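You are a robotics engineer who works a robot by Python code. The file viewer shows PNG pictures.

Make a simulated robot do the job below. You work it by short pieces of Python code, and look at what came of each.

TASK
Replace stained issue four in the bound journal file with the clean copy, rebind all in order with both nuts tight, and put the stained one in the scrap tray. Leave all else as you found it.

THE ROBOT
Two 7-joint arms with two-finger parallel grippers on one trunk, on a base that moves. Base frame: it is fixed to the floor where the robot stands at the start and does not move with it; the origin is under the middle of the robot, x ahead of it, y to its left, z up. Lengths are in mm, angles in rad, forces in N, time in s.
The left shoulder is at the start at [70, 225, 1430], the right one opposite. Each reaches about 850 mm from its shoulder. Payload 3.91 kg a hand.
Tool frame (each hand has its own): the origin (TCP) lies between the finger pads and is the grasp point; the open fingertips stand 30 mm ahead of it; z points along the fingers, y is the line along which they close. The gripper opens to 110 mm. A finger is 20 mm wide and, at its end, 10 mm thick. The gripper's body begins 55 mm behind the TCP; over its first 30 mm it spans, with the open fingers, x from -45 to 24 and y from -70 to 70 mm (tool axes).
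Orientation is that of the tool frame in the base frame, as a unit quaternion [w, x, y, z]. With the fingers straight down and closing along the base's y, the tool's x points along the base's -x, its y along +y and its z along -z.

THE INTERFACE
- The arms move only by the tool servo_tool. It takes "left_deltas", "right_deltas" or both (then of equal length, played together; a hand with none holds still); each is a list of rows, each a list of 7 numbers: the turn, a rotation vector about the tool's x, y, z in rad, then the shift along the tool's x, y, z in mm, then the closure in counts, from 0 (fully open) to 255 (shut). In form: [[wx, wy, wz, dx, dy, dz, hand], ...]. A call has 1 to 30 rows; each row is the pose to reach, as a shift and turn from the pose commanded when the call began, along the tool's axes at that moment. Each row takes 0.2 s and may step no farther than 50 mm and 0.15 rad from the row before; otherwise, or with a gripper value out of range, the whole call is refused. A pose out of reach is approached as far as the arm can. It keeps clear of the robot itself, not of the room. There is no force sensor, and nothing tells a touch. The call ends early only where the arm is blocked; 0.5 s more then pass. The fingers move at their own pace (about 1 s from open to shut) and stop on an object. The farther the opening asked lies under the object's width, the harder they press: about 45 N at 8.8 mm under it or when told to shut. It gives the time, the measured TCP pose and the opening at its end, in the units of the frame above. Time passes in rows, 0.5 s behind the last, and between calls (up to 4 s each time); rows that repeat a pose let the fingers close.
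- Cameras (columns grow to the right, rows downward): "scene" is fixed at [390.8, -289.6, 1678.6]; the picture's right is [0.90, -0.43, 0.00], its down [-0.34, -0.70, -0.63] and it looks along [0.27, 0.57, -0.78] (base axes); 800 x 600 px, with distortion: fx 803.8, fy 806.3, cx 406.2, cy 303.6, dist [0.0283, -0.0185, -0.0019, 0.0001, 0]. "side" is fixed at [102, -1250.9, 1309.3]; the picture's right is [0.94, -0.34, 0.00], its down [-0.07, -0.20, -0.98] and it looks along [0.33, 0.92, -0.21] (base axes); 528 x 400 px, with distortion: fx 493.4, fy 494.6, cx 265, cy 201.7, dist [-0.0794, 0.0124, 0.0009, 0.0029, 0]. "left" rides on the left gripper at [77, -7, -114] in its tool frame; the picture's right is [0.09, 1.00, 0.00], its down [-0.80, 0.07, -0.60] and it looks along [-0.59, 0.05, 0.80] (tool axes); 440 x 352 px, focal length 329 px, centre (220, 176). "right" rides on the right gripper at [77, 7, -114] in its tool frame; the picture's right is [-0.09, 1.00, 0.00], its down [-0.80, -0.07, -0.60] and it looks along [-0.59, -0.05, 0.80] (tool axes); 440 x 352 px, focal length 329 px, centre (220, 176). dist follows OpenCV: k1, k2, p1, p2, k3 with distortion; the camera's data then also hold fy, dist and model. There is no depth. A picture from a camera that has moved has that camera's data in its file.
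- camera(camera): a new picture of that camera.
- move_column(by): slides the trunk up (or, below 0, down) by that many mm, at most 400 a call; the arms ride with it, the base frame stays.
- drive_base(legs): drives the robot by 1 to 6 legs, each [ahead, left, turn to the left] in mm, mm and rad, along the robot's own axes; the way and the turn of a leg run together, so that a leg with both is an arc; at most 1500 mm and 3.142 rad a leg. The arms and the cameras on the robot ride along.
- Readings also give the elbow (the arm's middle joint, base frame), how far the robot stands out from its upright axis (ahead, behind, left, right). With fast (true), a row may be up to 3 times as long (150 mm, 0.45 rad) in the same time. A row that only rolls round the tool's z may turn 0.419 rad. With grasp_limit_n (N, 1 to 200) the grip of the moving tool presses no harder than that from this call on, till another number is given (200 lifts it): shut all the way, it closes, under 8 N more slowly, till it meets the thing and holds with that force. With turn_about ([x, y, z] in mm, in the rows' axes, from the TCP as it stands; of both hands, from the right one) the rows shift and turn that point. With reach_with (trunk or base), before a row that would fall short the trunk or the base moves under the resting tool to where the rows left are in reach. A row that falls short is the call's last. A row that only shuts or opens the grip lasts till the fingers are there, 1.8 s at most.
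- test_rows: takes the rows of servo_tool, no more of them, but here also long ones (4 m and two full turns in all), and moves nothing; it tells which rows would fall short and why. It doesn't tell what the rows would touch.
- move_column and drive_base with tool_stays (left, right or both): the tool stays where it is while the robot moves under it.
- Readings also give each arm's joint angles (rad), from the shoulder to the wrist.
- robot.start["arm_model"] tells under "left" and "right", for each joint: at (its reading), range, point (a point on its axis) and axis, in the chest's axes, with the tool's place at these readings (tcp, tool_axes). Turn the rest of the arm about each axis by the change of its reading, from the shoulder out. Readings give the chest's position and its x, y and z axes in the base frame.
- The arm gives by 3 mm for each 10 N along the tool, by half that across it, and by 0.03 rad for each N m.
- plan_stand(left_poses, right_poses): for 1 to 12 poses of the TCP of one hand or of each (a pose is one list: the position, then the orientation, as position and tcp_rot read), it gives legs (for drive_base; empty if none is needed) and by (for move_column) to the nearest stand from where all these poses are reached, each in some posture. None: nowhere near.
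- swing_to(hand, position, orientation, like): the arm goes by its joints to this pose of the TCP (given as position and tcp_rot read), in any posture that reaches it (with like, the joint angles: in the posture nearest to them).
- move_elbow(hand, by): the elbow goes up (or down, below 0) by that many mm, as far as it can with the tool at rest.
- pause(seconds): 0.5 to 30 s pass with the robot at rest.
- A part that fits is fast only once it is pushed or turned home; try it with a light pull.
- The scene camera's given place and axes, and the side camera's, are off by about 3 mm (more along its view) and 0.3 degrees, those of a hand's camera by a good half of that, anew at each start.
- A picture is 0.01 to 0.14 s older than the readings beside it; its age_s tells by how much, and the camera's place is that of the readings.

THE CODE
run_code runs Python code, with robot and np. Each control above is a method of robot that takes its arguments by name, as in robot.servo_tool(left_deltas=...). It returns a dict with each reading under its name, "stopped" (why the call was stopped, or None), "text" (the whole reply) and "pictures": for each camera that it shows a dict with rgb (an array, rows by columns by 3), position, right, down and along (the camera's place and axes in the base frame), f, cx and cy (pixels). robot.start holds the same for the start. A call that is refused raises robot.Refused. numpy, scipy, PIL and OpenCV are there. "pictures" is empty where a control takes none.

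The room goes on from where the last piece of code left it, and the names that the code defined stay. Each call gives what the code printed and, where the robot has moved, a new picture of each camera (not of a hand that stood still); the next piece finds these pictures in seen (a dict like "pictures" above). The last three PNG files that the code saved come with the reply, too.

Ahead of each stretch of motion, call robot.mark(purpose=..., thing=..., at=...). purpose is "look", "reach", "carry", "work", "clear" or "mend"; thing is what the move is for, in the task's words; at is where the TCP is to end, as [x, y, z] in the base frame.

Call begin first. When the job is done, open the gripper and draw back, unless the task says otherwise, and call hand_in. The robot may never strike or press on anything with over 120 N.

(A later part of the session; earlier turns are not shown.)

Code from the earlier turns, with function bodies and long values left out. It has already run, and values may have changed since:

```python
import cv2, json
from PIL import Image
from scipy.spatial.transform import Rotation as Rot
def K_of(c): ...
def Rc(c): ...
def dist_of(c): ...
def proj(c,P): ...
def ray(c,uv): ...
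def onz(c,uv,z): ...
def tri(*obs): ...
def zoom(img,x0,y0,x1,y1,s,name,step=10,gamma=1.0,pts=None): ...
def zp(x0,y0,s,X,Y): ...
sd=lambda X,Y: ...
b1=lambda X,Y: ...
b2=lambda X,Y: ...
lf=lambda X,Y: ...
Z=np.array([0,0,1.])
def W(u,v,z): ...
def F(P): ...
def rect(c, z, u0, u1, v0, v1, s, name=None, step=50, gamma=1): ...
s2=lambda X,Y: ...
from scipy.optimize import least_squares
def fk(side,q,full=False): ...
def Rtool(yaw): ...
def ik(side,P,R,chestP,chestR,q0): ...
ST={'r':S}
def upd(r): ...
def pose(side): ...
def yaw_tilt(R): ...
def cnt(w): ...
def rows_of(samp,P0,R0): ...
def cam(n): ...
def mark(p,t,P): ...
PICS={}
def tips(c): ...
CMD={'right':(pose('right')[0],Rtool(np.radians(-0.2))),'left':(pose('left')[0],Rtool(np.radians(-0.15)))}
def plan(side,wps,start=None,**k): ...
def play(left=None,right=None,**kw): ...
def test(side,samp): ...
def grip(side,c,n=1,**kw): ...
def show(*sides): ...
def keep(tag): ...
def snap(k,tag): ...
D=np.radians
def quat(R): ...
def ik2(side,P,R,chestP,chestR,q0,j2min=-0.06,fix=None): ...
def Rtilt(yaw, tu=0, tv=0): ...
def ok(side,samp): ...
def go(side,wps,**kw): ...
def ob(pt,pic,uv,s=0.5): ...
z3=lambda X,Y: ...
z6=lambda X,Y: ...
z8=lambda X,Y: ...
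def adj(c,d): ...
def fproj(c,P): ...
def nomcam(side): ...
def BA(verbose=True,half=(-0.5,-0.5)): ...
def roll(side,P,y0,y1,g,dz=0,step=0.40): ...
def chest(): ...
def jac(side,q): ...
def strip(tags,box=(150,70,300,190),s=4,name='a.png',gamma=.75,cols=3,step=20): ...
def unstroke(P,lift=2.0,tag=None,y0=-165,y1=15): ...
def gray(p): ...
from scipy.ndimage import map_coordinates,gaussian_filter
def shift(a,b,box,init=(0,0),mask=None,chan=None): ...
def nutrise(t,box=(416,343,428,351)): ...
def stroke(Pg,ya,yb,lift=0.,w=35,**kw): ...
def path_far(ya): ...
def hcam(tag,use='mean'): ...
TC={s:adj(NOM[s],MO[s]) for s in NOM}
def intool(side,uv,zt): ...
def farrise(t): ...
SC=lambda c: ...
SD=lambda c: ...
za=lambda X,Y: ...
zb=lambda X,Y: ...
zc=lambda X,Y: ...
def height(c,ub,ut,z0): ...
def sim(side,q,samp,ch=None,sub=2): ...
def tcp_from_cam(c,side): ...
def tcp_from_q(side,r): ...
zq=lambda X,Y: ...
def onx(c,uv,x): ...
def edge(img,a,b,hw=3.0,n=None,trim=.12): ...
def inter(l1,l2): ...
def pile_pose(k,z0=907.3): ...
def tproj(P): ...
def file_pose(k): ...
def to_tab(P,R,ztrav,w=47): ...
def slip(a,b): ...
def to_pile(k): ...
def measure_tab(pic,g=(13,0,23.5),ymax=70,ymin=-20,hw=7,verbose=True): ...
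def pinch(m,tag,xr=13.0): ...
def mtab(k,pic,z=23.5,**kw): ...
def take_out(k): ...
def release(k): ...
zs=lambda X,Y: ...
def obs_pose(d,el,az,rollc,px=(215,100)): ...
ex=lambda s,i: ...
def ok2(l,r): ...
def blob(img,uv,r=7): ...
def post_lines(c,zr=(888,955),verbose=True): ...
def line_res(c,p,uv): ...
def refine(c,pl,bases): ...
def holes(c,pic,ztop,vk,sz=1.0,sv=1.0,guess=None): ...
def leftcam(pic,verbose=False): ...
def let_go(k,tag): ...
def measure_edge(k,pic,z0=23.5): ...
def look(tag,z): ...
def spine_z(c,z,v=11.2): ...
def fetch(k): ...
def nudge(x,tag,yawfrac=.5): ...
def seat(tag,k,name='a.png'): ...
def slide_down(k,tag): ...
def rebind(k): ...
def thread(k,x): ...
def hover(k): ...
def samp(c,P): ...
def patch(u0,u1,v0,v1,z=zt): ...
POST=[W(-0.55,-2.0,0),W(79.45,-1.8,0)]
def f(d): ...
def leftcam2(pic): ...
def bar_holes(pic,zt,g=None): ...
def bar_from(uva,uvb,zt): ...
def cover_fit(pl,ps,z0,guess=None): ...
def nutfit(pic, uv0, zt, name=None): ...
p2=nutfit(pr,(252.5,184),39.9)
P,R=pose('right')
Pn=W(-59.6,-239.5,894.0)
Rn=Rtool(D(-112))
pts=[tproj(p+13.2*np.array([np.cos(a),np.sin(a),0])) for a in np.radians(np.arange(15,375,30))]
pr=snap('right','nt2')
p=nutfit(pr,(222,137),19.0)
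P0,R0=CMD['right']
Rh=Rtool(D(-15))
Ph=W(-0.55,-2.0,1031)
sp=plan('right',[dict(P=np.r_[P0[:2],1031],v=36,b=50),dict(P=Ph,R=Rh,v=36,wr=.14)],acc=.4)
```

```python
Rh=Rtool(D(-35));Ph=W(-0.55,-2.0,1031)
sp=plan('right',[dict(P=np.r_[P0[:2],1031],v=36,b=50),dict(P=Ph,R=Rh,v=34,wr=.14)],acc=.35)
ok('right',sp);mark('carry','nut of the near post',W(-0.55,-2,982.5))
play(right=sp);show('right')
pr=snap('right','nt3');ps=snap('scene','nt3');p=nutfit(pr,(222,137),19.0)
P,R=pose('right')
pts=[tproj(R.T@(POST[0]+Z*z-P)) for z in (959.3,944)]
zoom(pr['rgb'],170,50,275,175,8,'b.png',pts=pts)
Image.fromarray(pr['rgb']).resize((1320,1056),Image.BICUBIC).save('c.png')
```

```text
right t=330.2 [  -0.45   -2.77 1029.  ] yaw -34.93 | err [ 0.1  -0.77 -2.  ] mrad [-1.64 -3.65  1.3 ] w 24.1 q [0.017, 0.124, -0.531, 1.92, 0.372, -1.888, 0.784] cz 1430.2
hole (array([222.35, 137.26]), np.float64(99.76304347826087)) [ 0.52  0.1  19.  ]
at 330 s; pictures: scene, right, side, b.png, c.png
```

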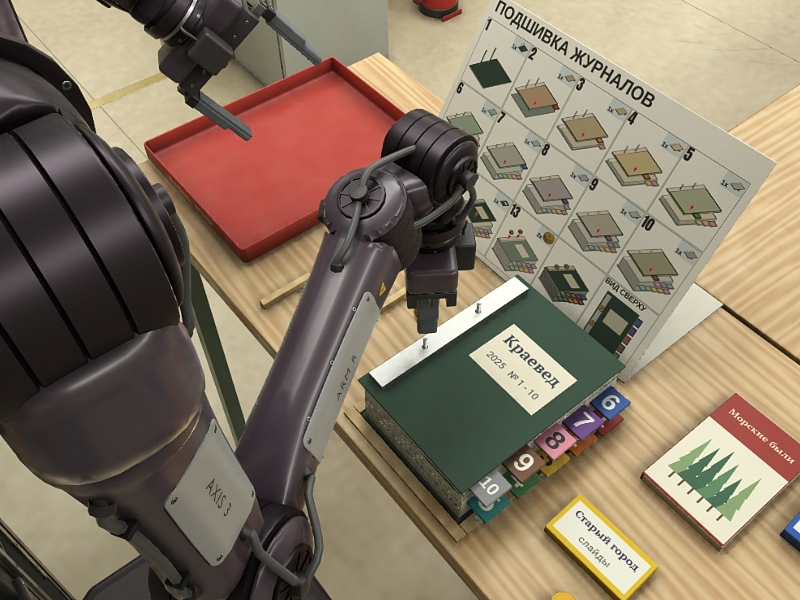

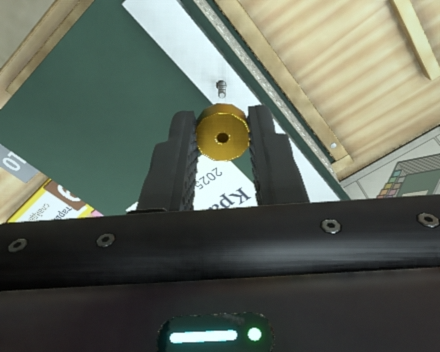

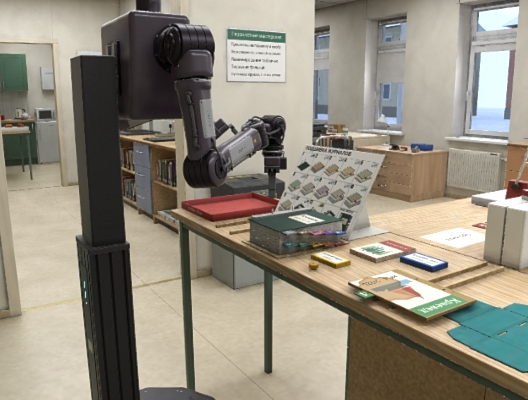

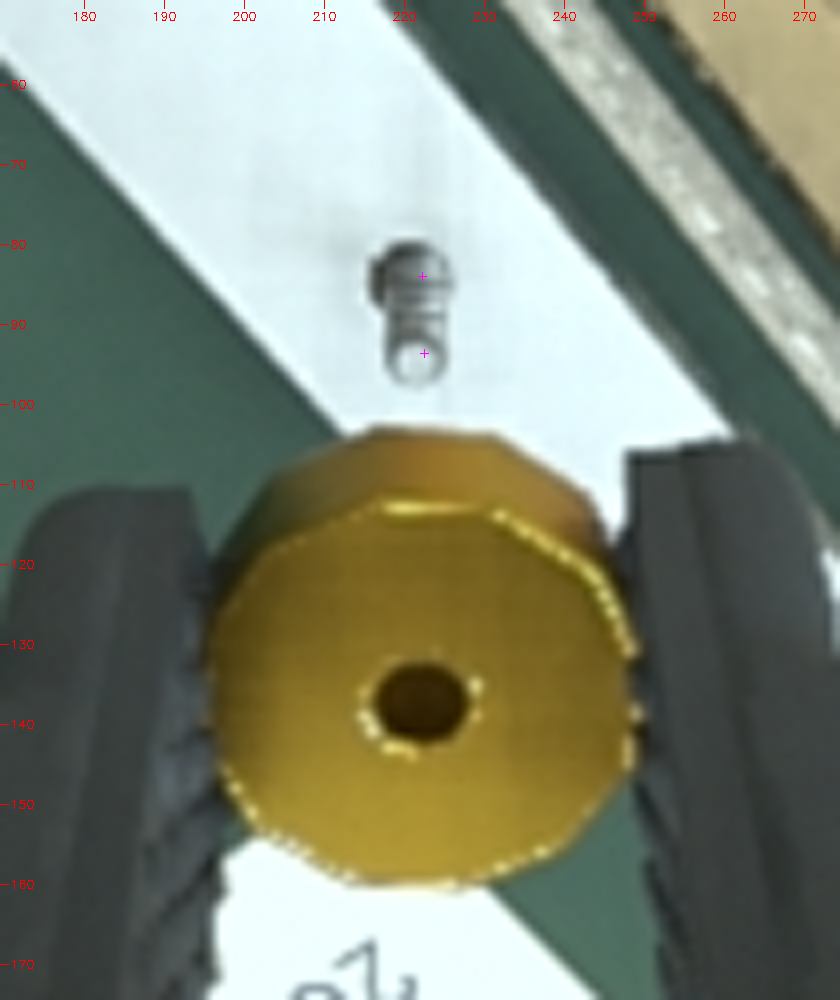

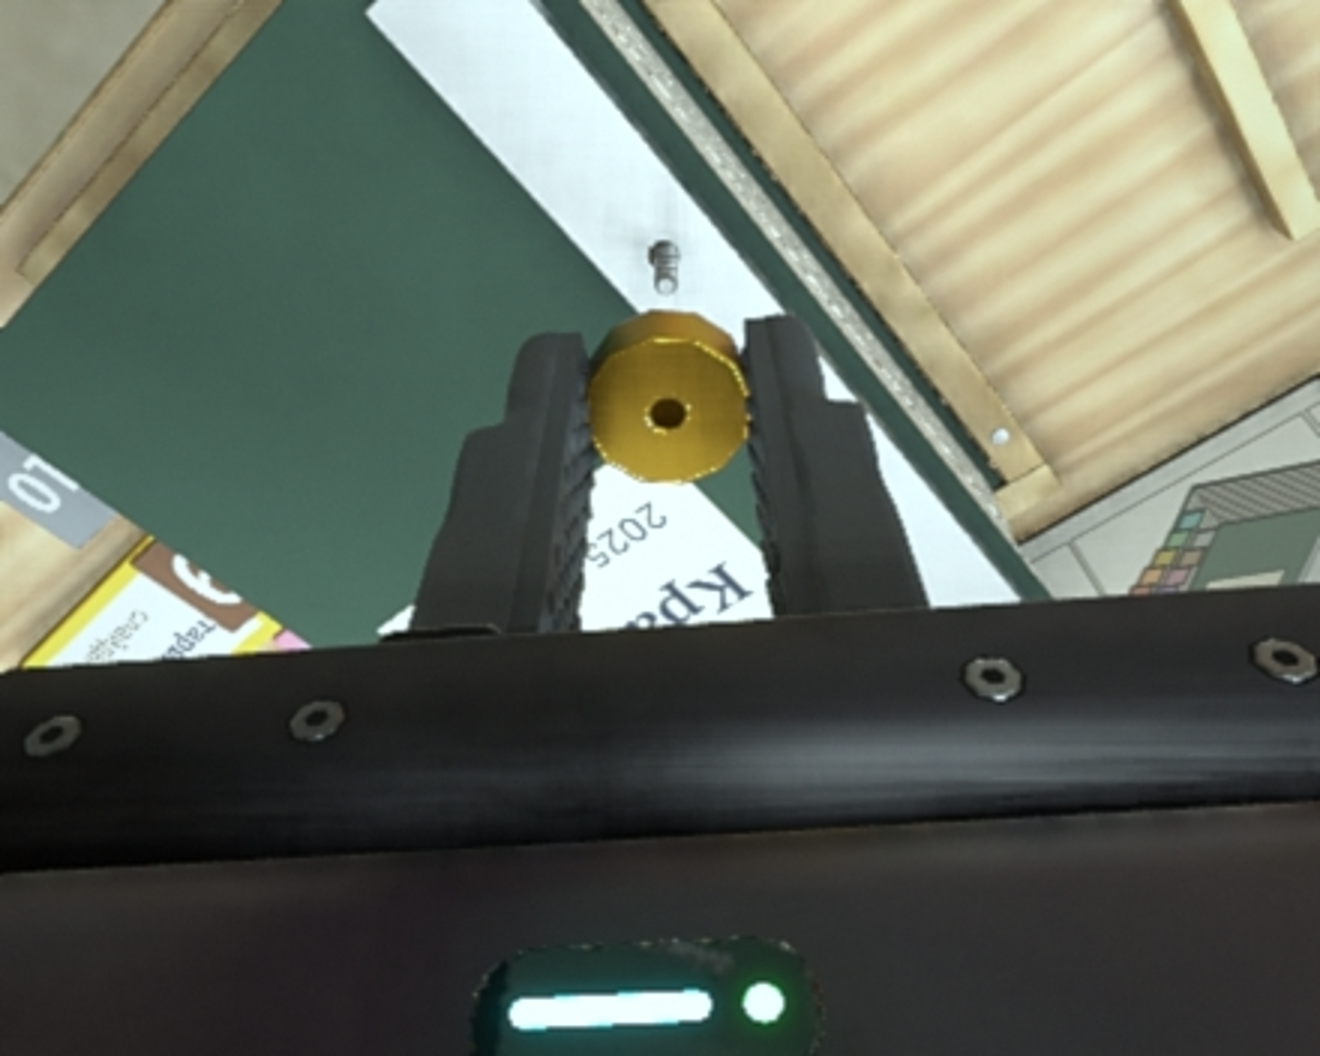

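```python
def ringfit(img,uv0,r0=3.3):
    g=cv2.cvtColor(img,cv2.COLOR_RGB2GRAY).astype(float)
    a=np.radians(np.arange(-20,201,10))
    def f(x): return map_coordinates(g,[x[1]+x[2]*.95*np.sin(a),x[0]+x[2]*np.cos(a)],order=3).mean()
    from scipy.optimize import minimize
    r=minimize(f,[uv0[0],uv0[1],r0],method='Nelder-Mead',options=dict(initial_simplex=np.array([uv0[0],uv0[1],r0])+np.r_[np.zeros((1,3)),np.eye(3)*.3]))
    return r.x
x=ringfit(pr['rgb'],(221.4,94.4));print(x)
for z in (69,70,71,72): print(z,intool('right',x[:2],z))
pts=[tproj(np.array([.5,.1,z])+13.0*np.array([np.cos(a),np.sin(a),0])) for a in np.radians(np.arange(15+7,375,30)) for z in (19,35)]
zoom(pr['rgb'],185,75,260,165,11,'b.png',pts=pts+[x[:2]])
zoom(ps['rgb'],400,295,455,360,15,'a.png',step=5)
```

```text
[221.48  93.79   3.27]
69 [ 1.1  -0.08 69.  ]
70 [ 0.69 -0.11 70.  ]
71 [ 0.28 -0.14 71.  ]
72 [-0.13 -0.17 72.  ]
at 330 s; pictures: b.png, a.png
```

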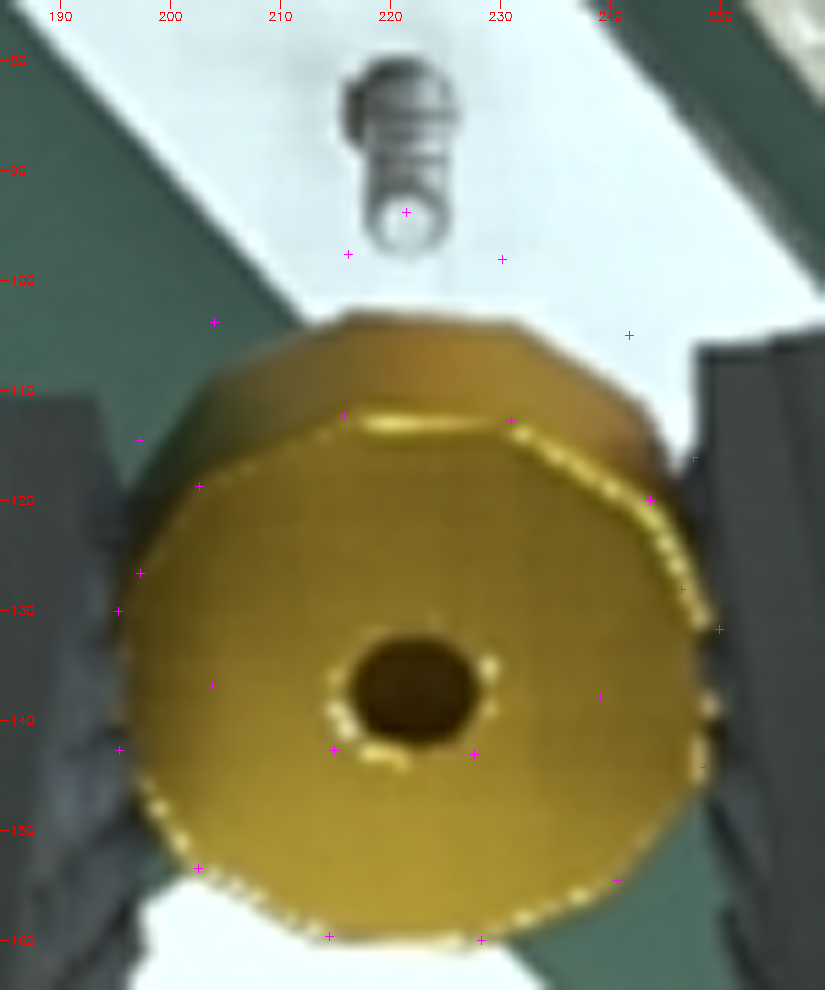

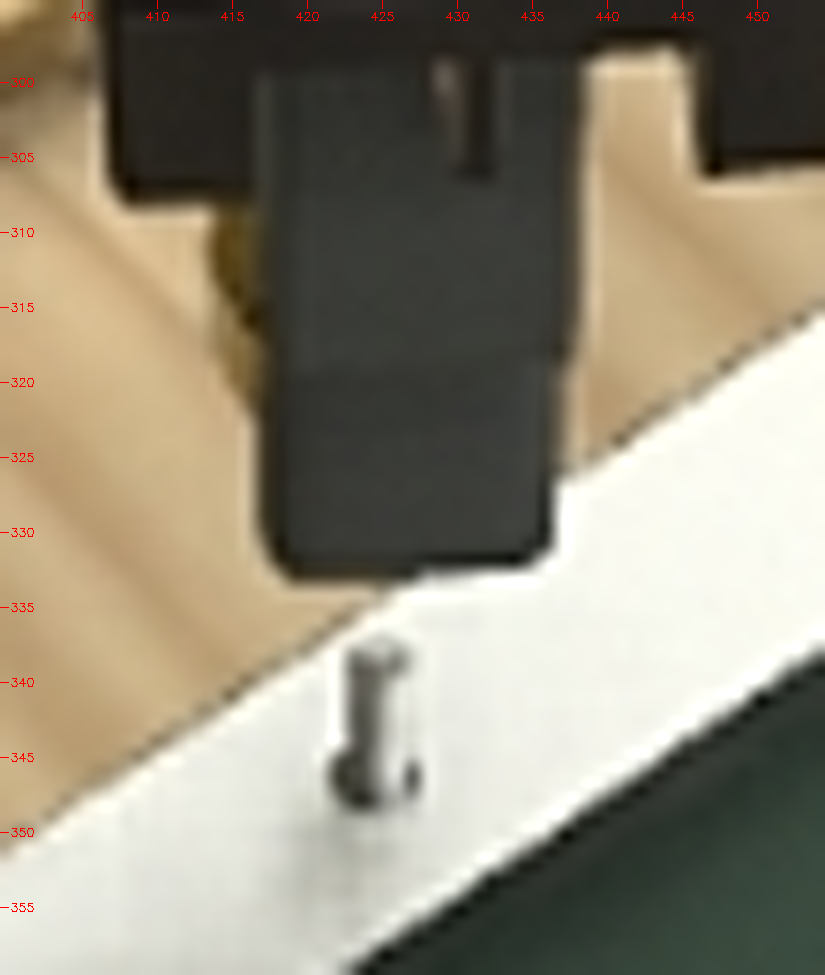

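```python
sc=SC(ps);P,R=pose('right');R=Rh
def fingerfit(ps,Pg,R,yy=-22.0,show_=None):
    sc=SC(ps);g=cv2.cvtColor(ps['rgb'],cv2.COLOR_RGB2GRAY).astype(float)
    pts=[fproj(sc,Pg+R@np.array([x,yy,z]))+np.array([-.6,.1]) for x in(-10,10) for z in (32.3,20)]
    return np.array(pts)
for z in (1030,):
    pts=fingerfit(ps,W(-.55,-2,z),R);print(pts)
zoom(ps['rgb'],405,310,450,350,20,'a.png',step=5,pts=pts)
# planar tracker
def world_pts(pic,P,R,uv,zs):
    c=TC['right'];o=P+R@np.array(c['position']);out=[]
    d=(np.array(c['right'])[None]*((uv[:,0]-c['cx'])/c['f'])[:,None]+np.array(c['down'])[None]*((uv[:,1]-c['cy'])/c['f'])[:,None]+np.array(c['along'])[None])@R.T
    return o+d*((zs-o[2])/d[:,2])[:,None]
def wproj(P,R,X):
    c=TC['right'];Q=(X-P)@R-np.array(c['position']);z=Q@np.array(c['along'])
    return np.c_[c['cx']+c['f']*(Q@np.array(c['right']))/z,c['cy']+c['f']*(Q@np.array(c['down']))/z]
print({k:v for k,v in TC['right'].items() if k!='rgb'})
```

```text
[[436.54 333.09]
 [436.89 326.02]
 [417.64 334.12]
 [417.77 327.07]]
{'position': array([  76.81,    5.75, -114.9 ]), 'right': array([-0.09,  1.  ,  0.  ]), 'down': array([-0.8 , -0.07, -0.59]), 'along': array([-0.59, -0.05,  0.8 ]), 'f': 329.4, 'cx': 220.0, 'cy': 176.0}
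at 330 s; pictures: a.png
```

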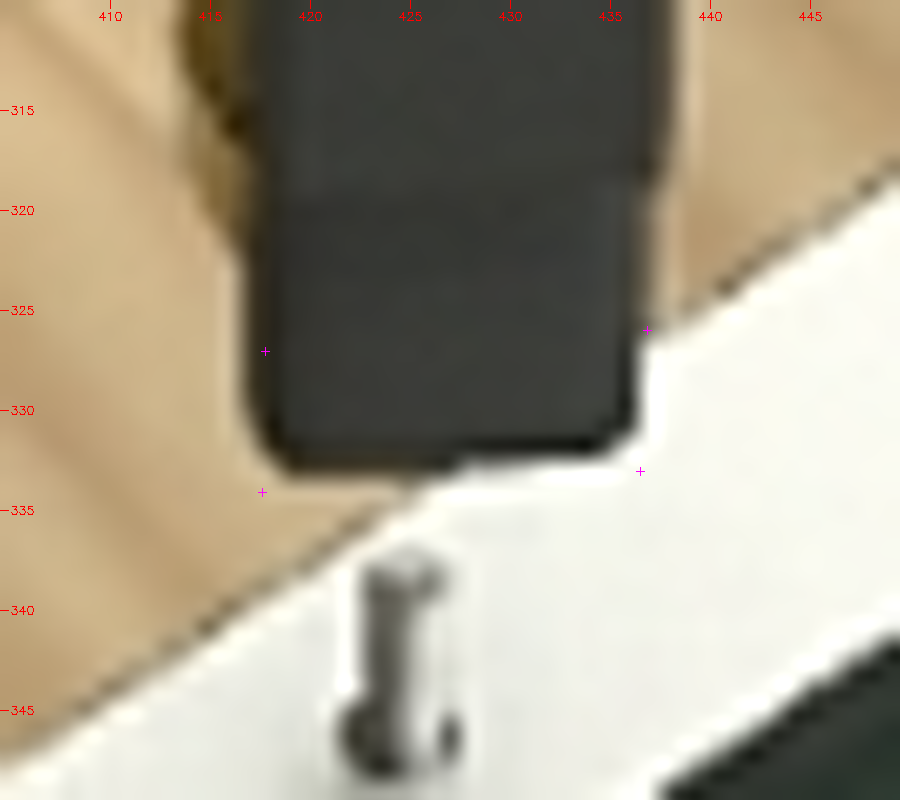

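```python
PA=W(-.55,-2,1030.3)+Rh@np.array([-.1,.12,0]);RA=Rh;prA=pr;psA=ps
Pq=W(-.55,-2,0)+Rh@np.array([-.45,-.2,0])
sp=plan('right',[dict(P=Pq+Z*1006,v=12,b=3),dict(P=Pq+Z*998,v=5)],acc=.3)
play(right=sp);show('right')
pr=snap('right','nt4');ps=snap('scene','nt4')
pts=fingerfit(ps,W(-.55,-2,998),Rh);print(pts)
zoom(ps['rgb'],405,320,450,360,20,'a.png',step=5,pts=pts)
Image.fromarray(pr['rgb']).resize((1320,1056),Image.BICUBIC).save('c.png')
```

```text
right t=331.5 [ -0.88  -1.54 995.9 ] yaw -35.04 | err [-0.58  0.88 -2.1 ] mrad [ 0.19 -4.47 -0.66] w 24.1 q [-0.016, 0.105, -0.515, 1.85, 0.377, -1.794, 0.757] cz 1430.2
[[435.67 350.73]
 [436.   344.07]
 [417.31 351.76]
 [417.43 345.1 ]]
at 332 s; pictures: scene, right, side, a.png, c.png
```

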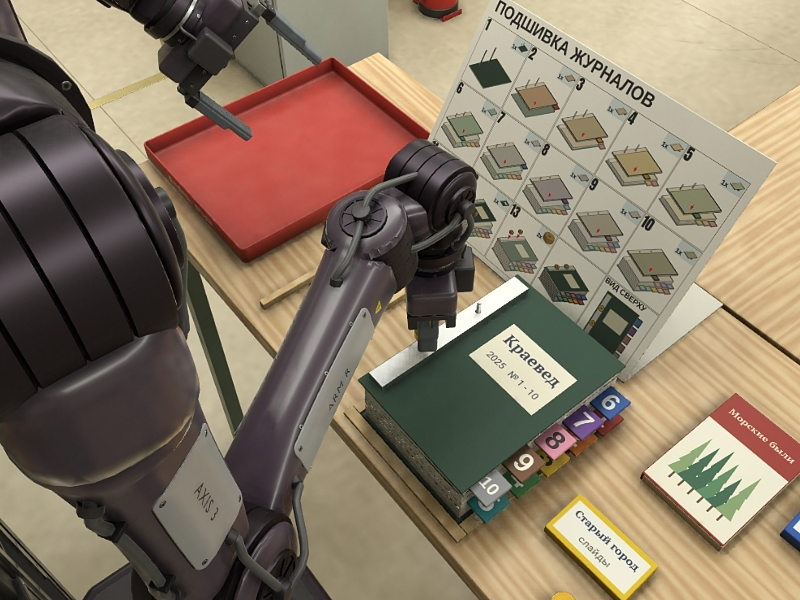

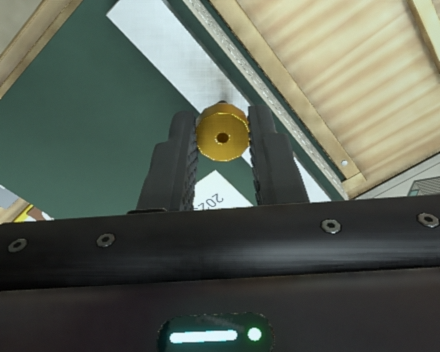

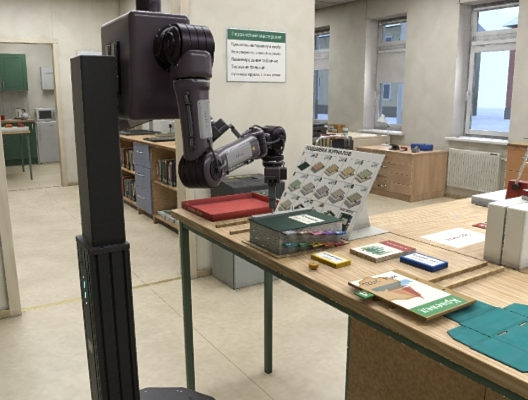

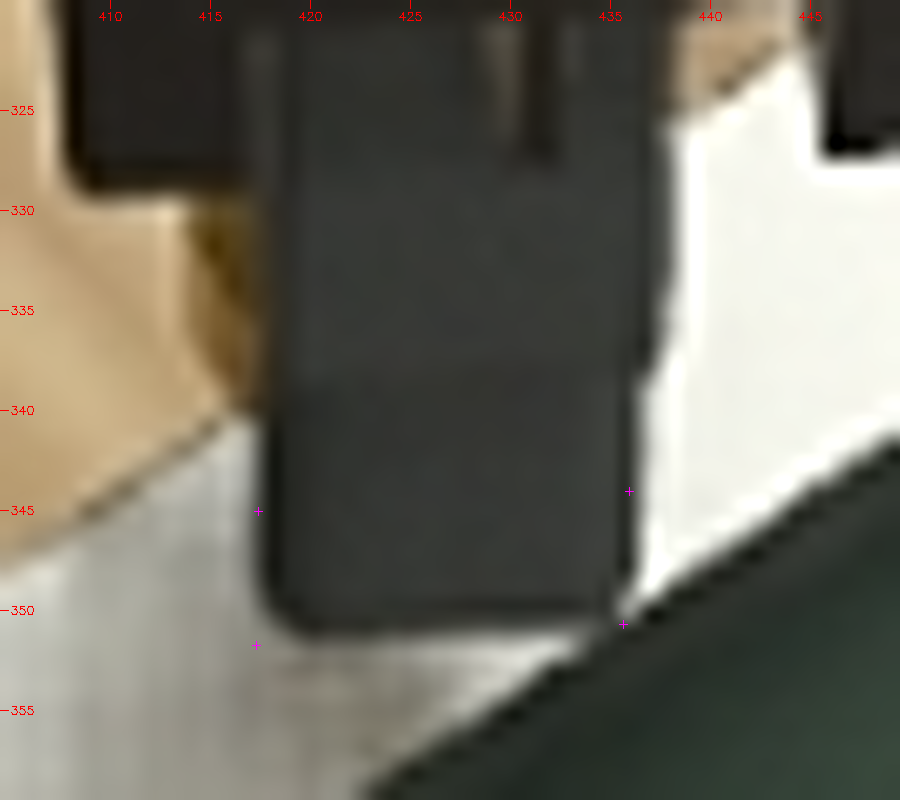

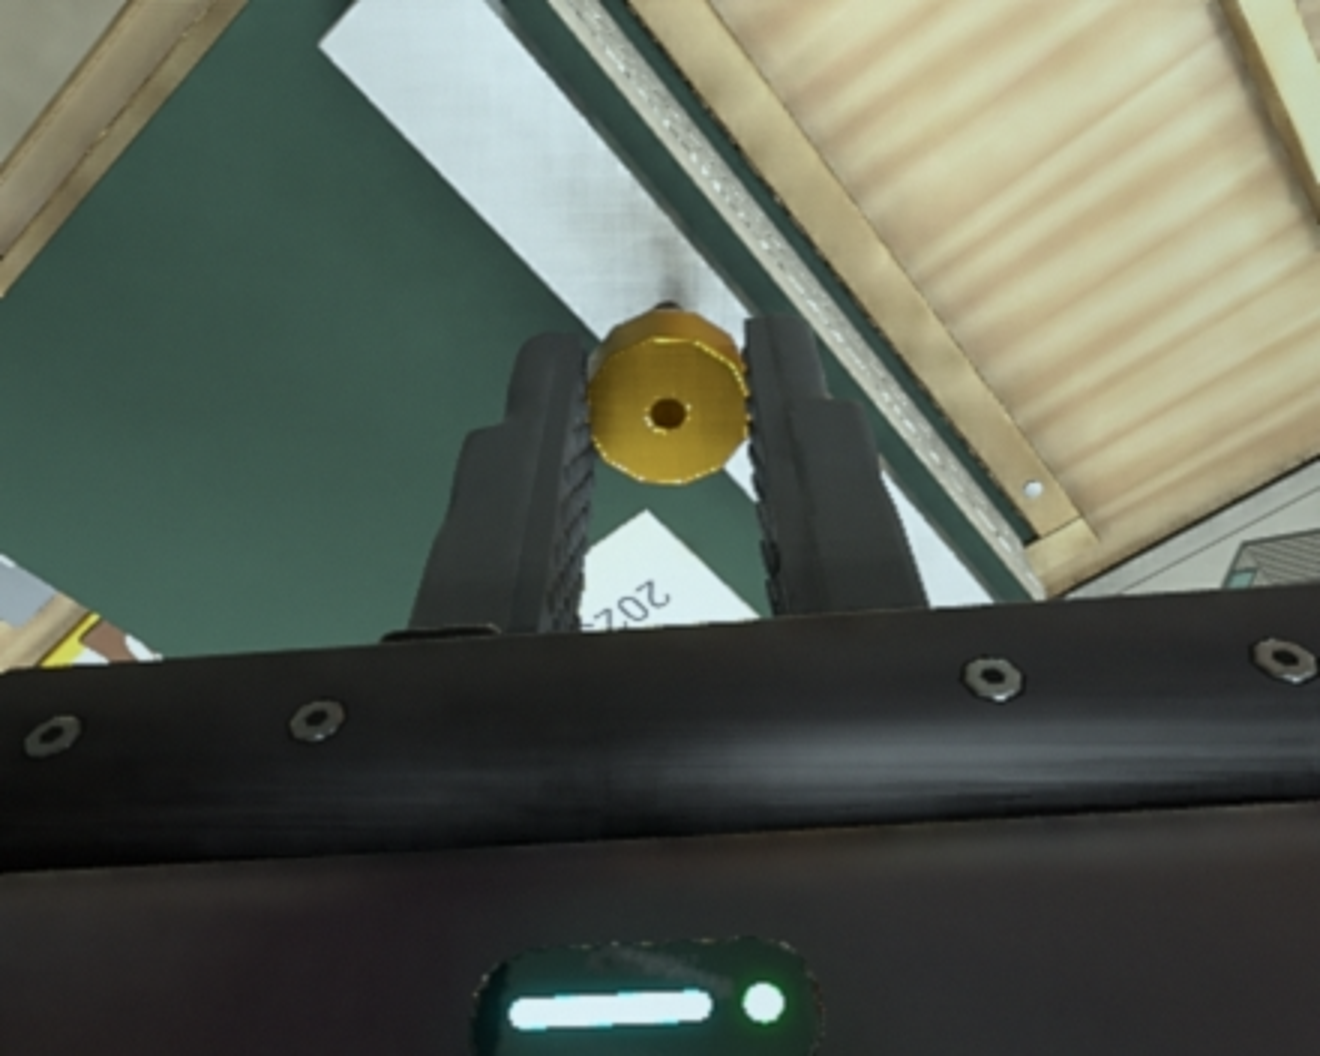

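```python
def track(pA,PA,RA,pB,PB,RB,regs,sz=1.5):
    gA=gaussian_filter(gray(pA),.7);gB=gaussian_filter(gray(pB),.7);sets=[]
    for poly,z in regs:   # polygons in picture B
        m=np.zeros(gB.shape,np.uint8);cv2.fillPoly(m,[np.array(poly,np.int32)],1);yy,xx=np.nonzero(m);sets.append((np.c_[xx,yy].astype(float),z,gB[yy,xx]))
    def f(x):
        P=PB+RB@np.array([x[0],x[1],0])+Z*x[2];R=Rot.from_rotvec(Z*x[3]*1e-3).as_matrix()@RB;out=[]
        for uv,z,t in sets:
            q=wproj(PA,RA,world_pts(pB,P,R,uv,z));w=map_coordinates(gA,[q[:,1],q[:,0]],order=1,mode='nearest')
            M=np.c_[w,np.ones_like(w),uv-uv.mean(0)];out.append((M@np.linalg.lstsq(M,t,rcond=None)[0]-t)/t.std()*30/np.sqrt(len(t)))
        return np.r_[np.concatenate(out),x[2]/sz,x[3]/3]
    def J(x): 
        f0=f(x);return np.column_stack([(f(x+e*.05)-f0)/.05 for e in np.eye(4)])
    r=least_squares(f,np.zeros(4),jac=J);print('tool dx,dy, dz, yaw mrad',r.x,'cost',r.cost);return r.x
regs=[([(128,30),(140,30),(190,92),(180,96),(176,90)],944),([(172,8),(182,6),(238,80),(230,86)],944),([(198,186),(215,174),(246,202),(198,207)],935),([(104,15),(112,10),(126,26),(118,32)],944)]
im=pr['rgb'].copy()
for p_,z in regs: cv2.polylines(im,[np.array(p_,np.int32)],True,(255,0,0),1)
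Image.fromarray(im).resize((1320,1056),Image.BICUBIC).save('c.png')
x=track(prA,PA,RA,pr,W(-.55,-2,997),Rh,regs)
x=track(prA,PA,RA,pr,W(-.55,-2,997),Rh,regs[:3])
```

```text
tool dx,dy, dz, yaw mrad [-0.83 -0.5   0.89 -2.9 ] cost 246.2970260708846
tool dx,dy, dz, yaw mrad [-1.31 -0.4   0.35 -4.85] cost 242.08869771889746
at 332 s; pictures: c.png
```

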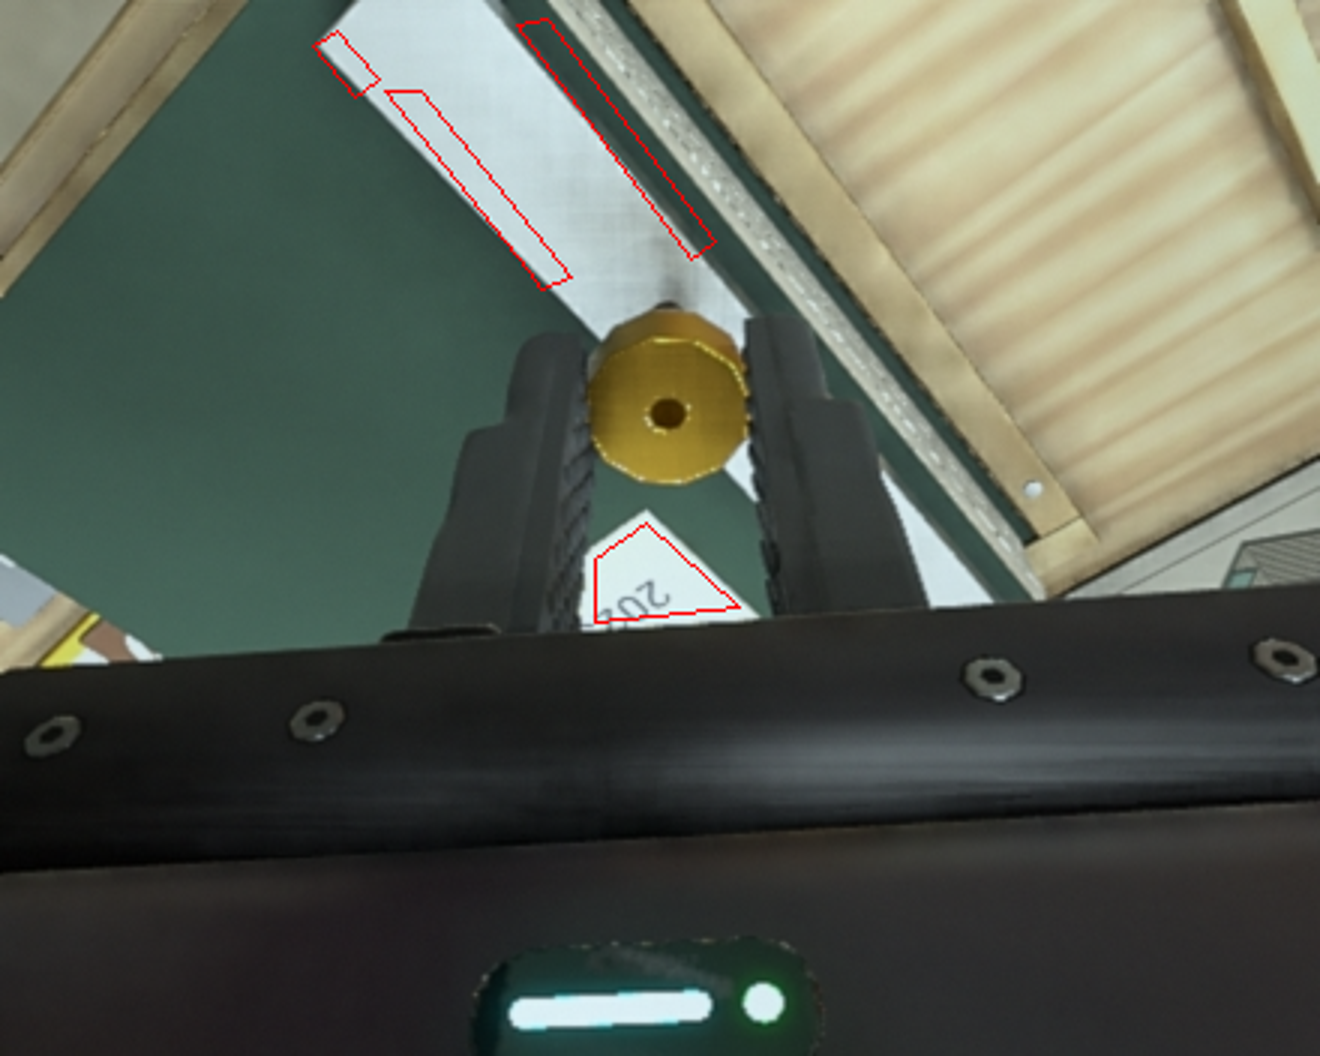

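```python
regs=[([(114,28),(124,22),(194,100),(184,106)],944),([(163,8),(173,4),(243,92),(234,96)],944),([(200,195),(222,186),(232,180),(247,196),(247,204),(200,206)],935)]
im=pr['rgb'].copy()
for p_,z in regs: cv2.polylines(im,[np.array(p_,np.int32)],True,(255,0,0),1)
Image.fromarray(im).resize((1320,1056),Image.BICUBIC).save('c.png')
x=track(prA,PA,RA,pr,W(-.55,-2,997),Rh,regs)
x=track(prA,PA,RA,pr,W(-.55,-2,997),Rh,regs+[([(338,157),(350,157),(350,169),(338,169)],868),([(290,40),(360,40),(400,120),(350,120)],859.5)])
```

```text
tool dx,dy, dz, yaw mrad [-1.81 -0.2   0.15 -4.86] cost 66.87440945621687
tool dx,dy, dz, yaw mrad [-0.99 -0.48  0.71 -1.82] cost 92.58700569522516
at 332 s; pictures: c.png
```

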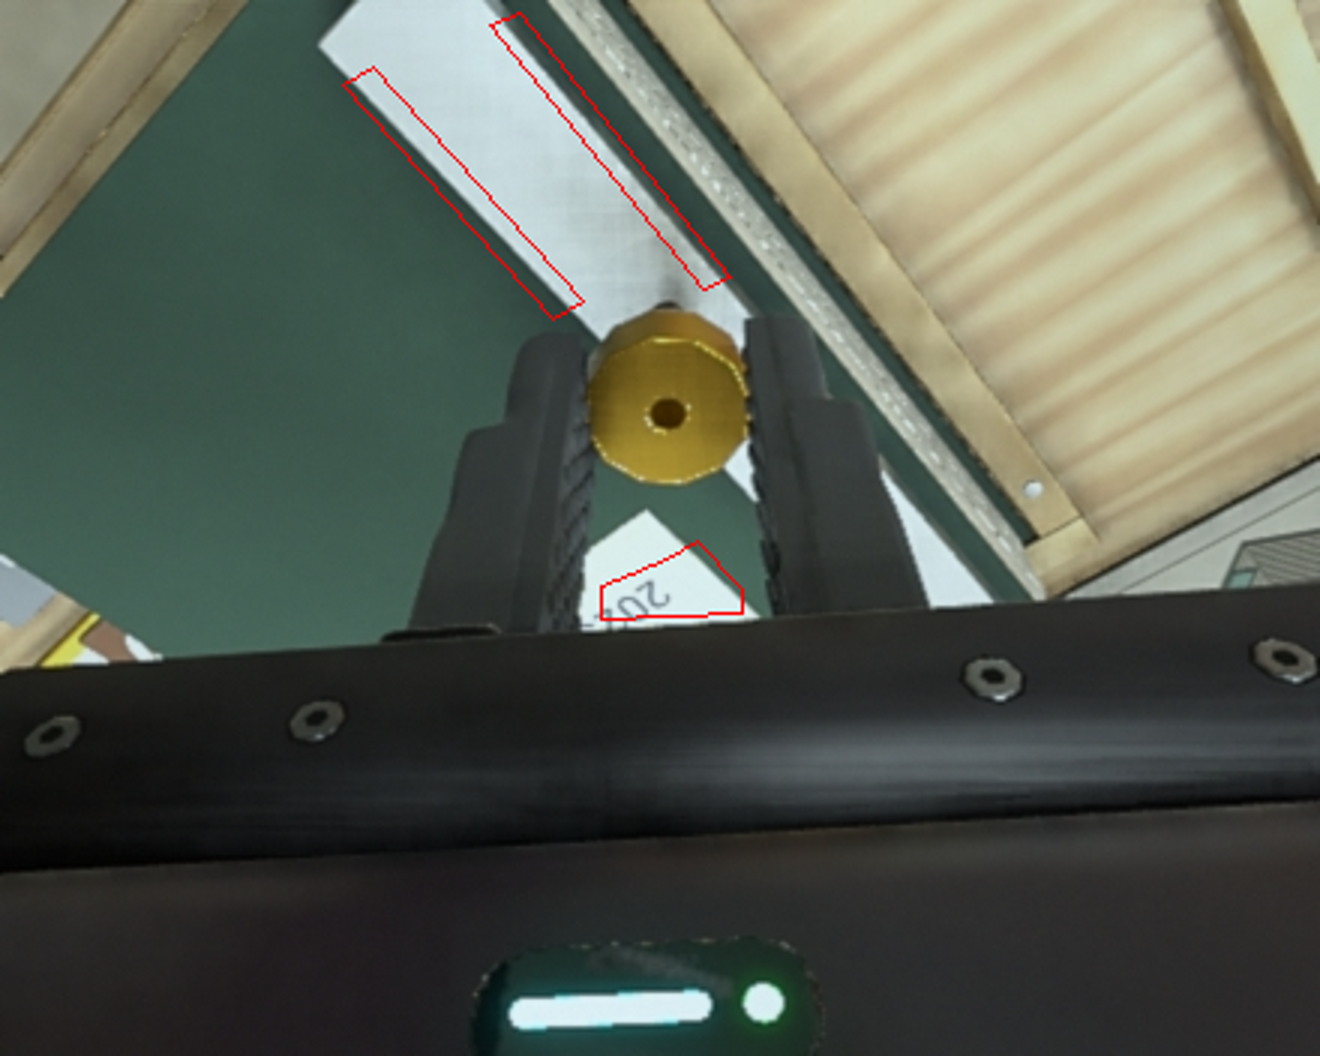

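```python
Pq=Pq+Rh@np.array([.25,.25,0])
play(right=[(Pq+Z*z,Rh,255) for z in (996.5,994.5,992.5,990.5,988.5)]);show('right')
pr=snap('right','nt5');ps=snap('scene','nt5');p=nutfit(pr,(222,137),19.0)
pts=fingerfit(ps,W(-.55,-2,988.5),Rh);print(pts)
zoom(ps['rgb'],405,320,450,360,20,'a.png',step=5,pts=pts)
zoom(pr['rgb'],185,75,260,165,11,'b.png')
```

```text
right t=333.1 [ -0.29  -1.68 988.3 ] yaw -35.04 | err [ 0.07  0.4  -0.2 ] mrad [-0.82 -1.83 -0.66] w 24.1 q [-0.023, 0.098, -0.511, 1.827, 0.377, -1.77, 0.752] cz 1430.2
hole (array([222.36, 137.19]), np.float64(102.39354838709677)) [ 0.55  0.11 19.  ]
[[435.42 355.78]
 [435.74 349.23]
 [417.21 356.8 ]
 [417.33 350.25]]
at 333 s; pictures: scene, right, side, a.png, b.png
```

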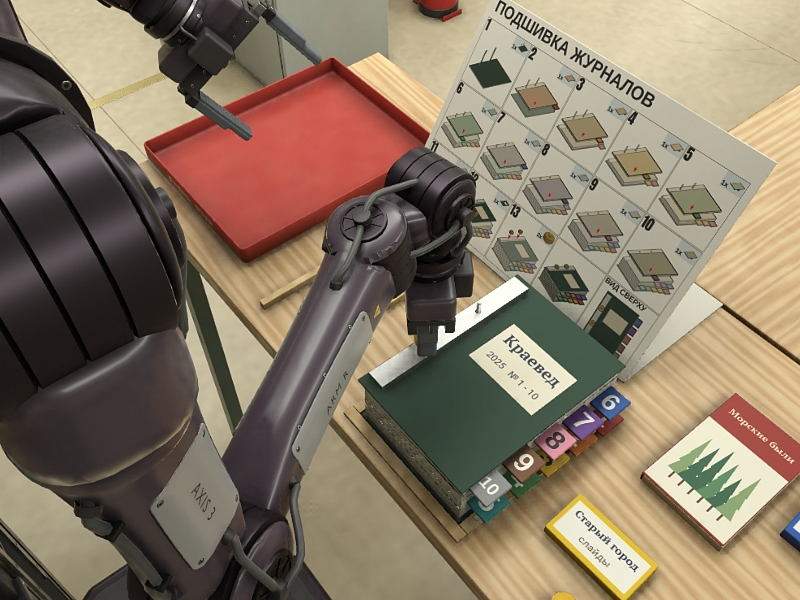

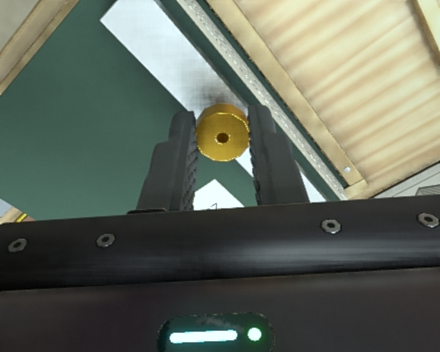

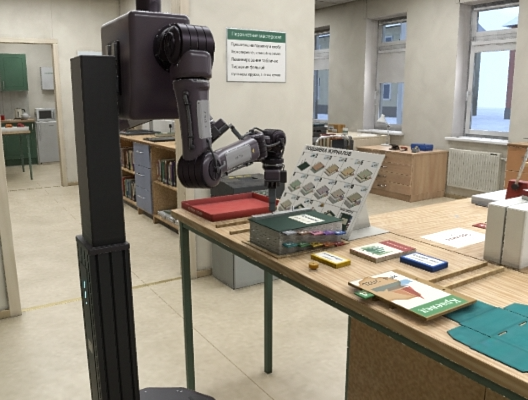

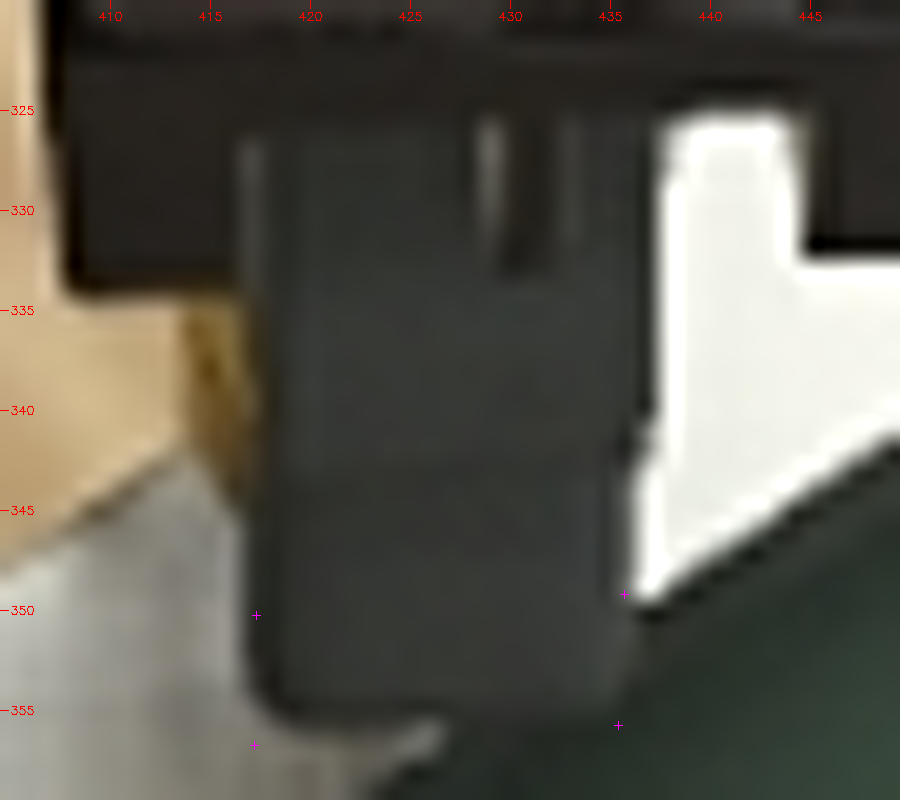

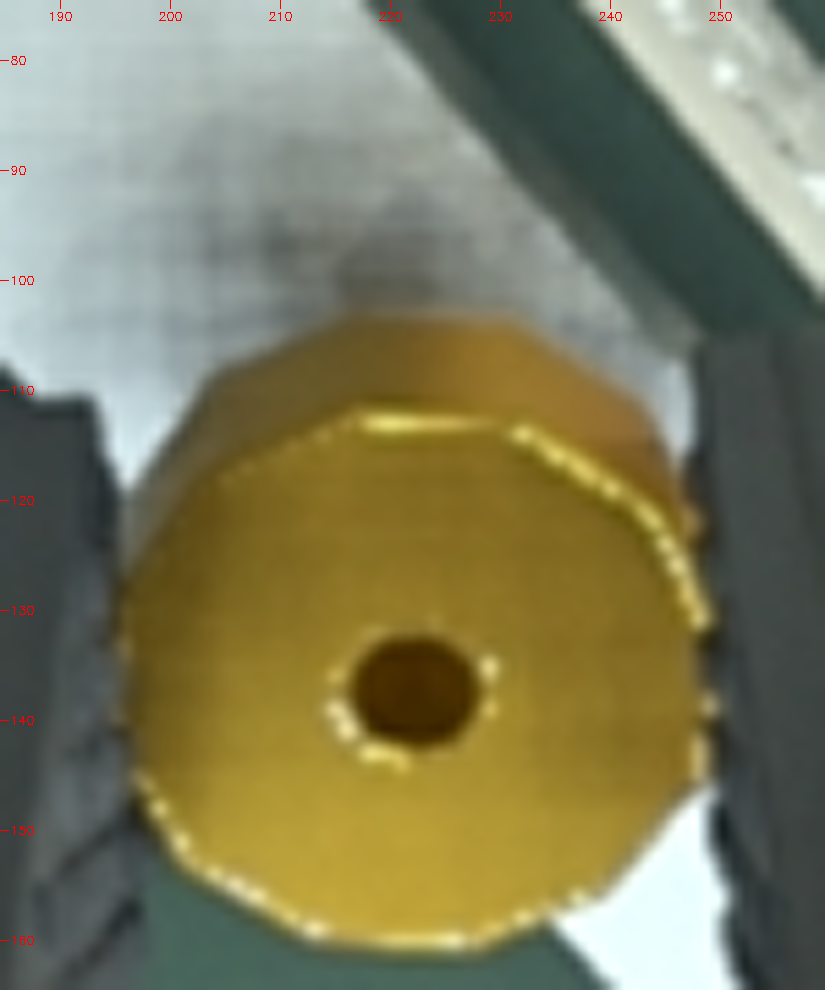

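```python
PN=W(-.55,-2,0)
mark('work','nut of the near post',PN+Z*979.3)
sp=[(Pq+Z*z,Rh,255) for z in (986,983.5,981.5)]
for y in np.linspace(-35,-165,7)[1:]:
    R_=Rtool(D(y));sp.append((PN-R_@np.array([.4,.1,0])+Z*(981.3-(-35-y)/360*.8),R_,255))
ok('right',sp);play(right=sp);show('right')
pr=snap('right','nt6');ps=snap('scene','nt6');p=nutfit(pr,(222,137),19.0)
zoom(ps['rgb'],395,300,465,370,14,'a.png',step=5)
zoom(pr['rgb'],185,75,260,165,11,'b.png')
```

```text
right t=335.3 [  0.91  -2.68 981.1 ] yaw -165.01 | err [ 1.87 -0.67  0.09] mrad [ 0.06 -4.   -0.18] w 24.1 q [0.169, 0.201, -0.805, 1.712, 1.182, -1.848, 2.501] cz 1430.6
hole (array([229.69, 137.92]), np.float64(128.43333333333334)) [-0.14  3.48 19.  ]
at 335 s; pictures: scene, right, side, a.png, b.png
```

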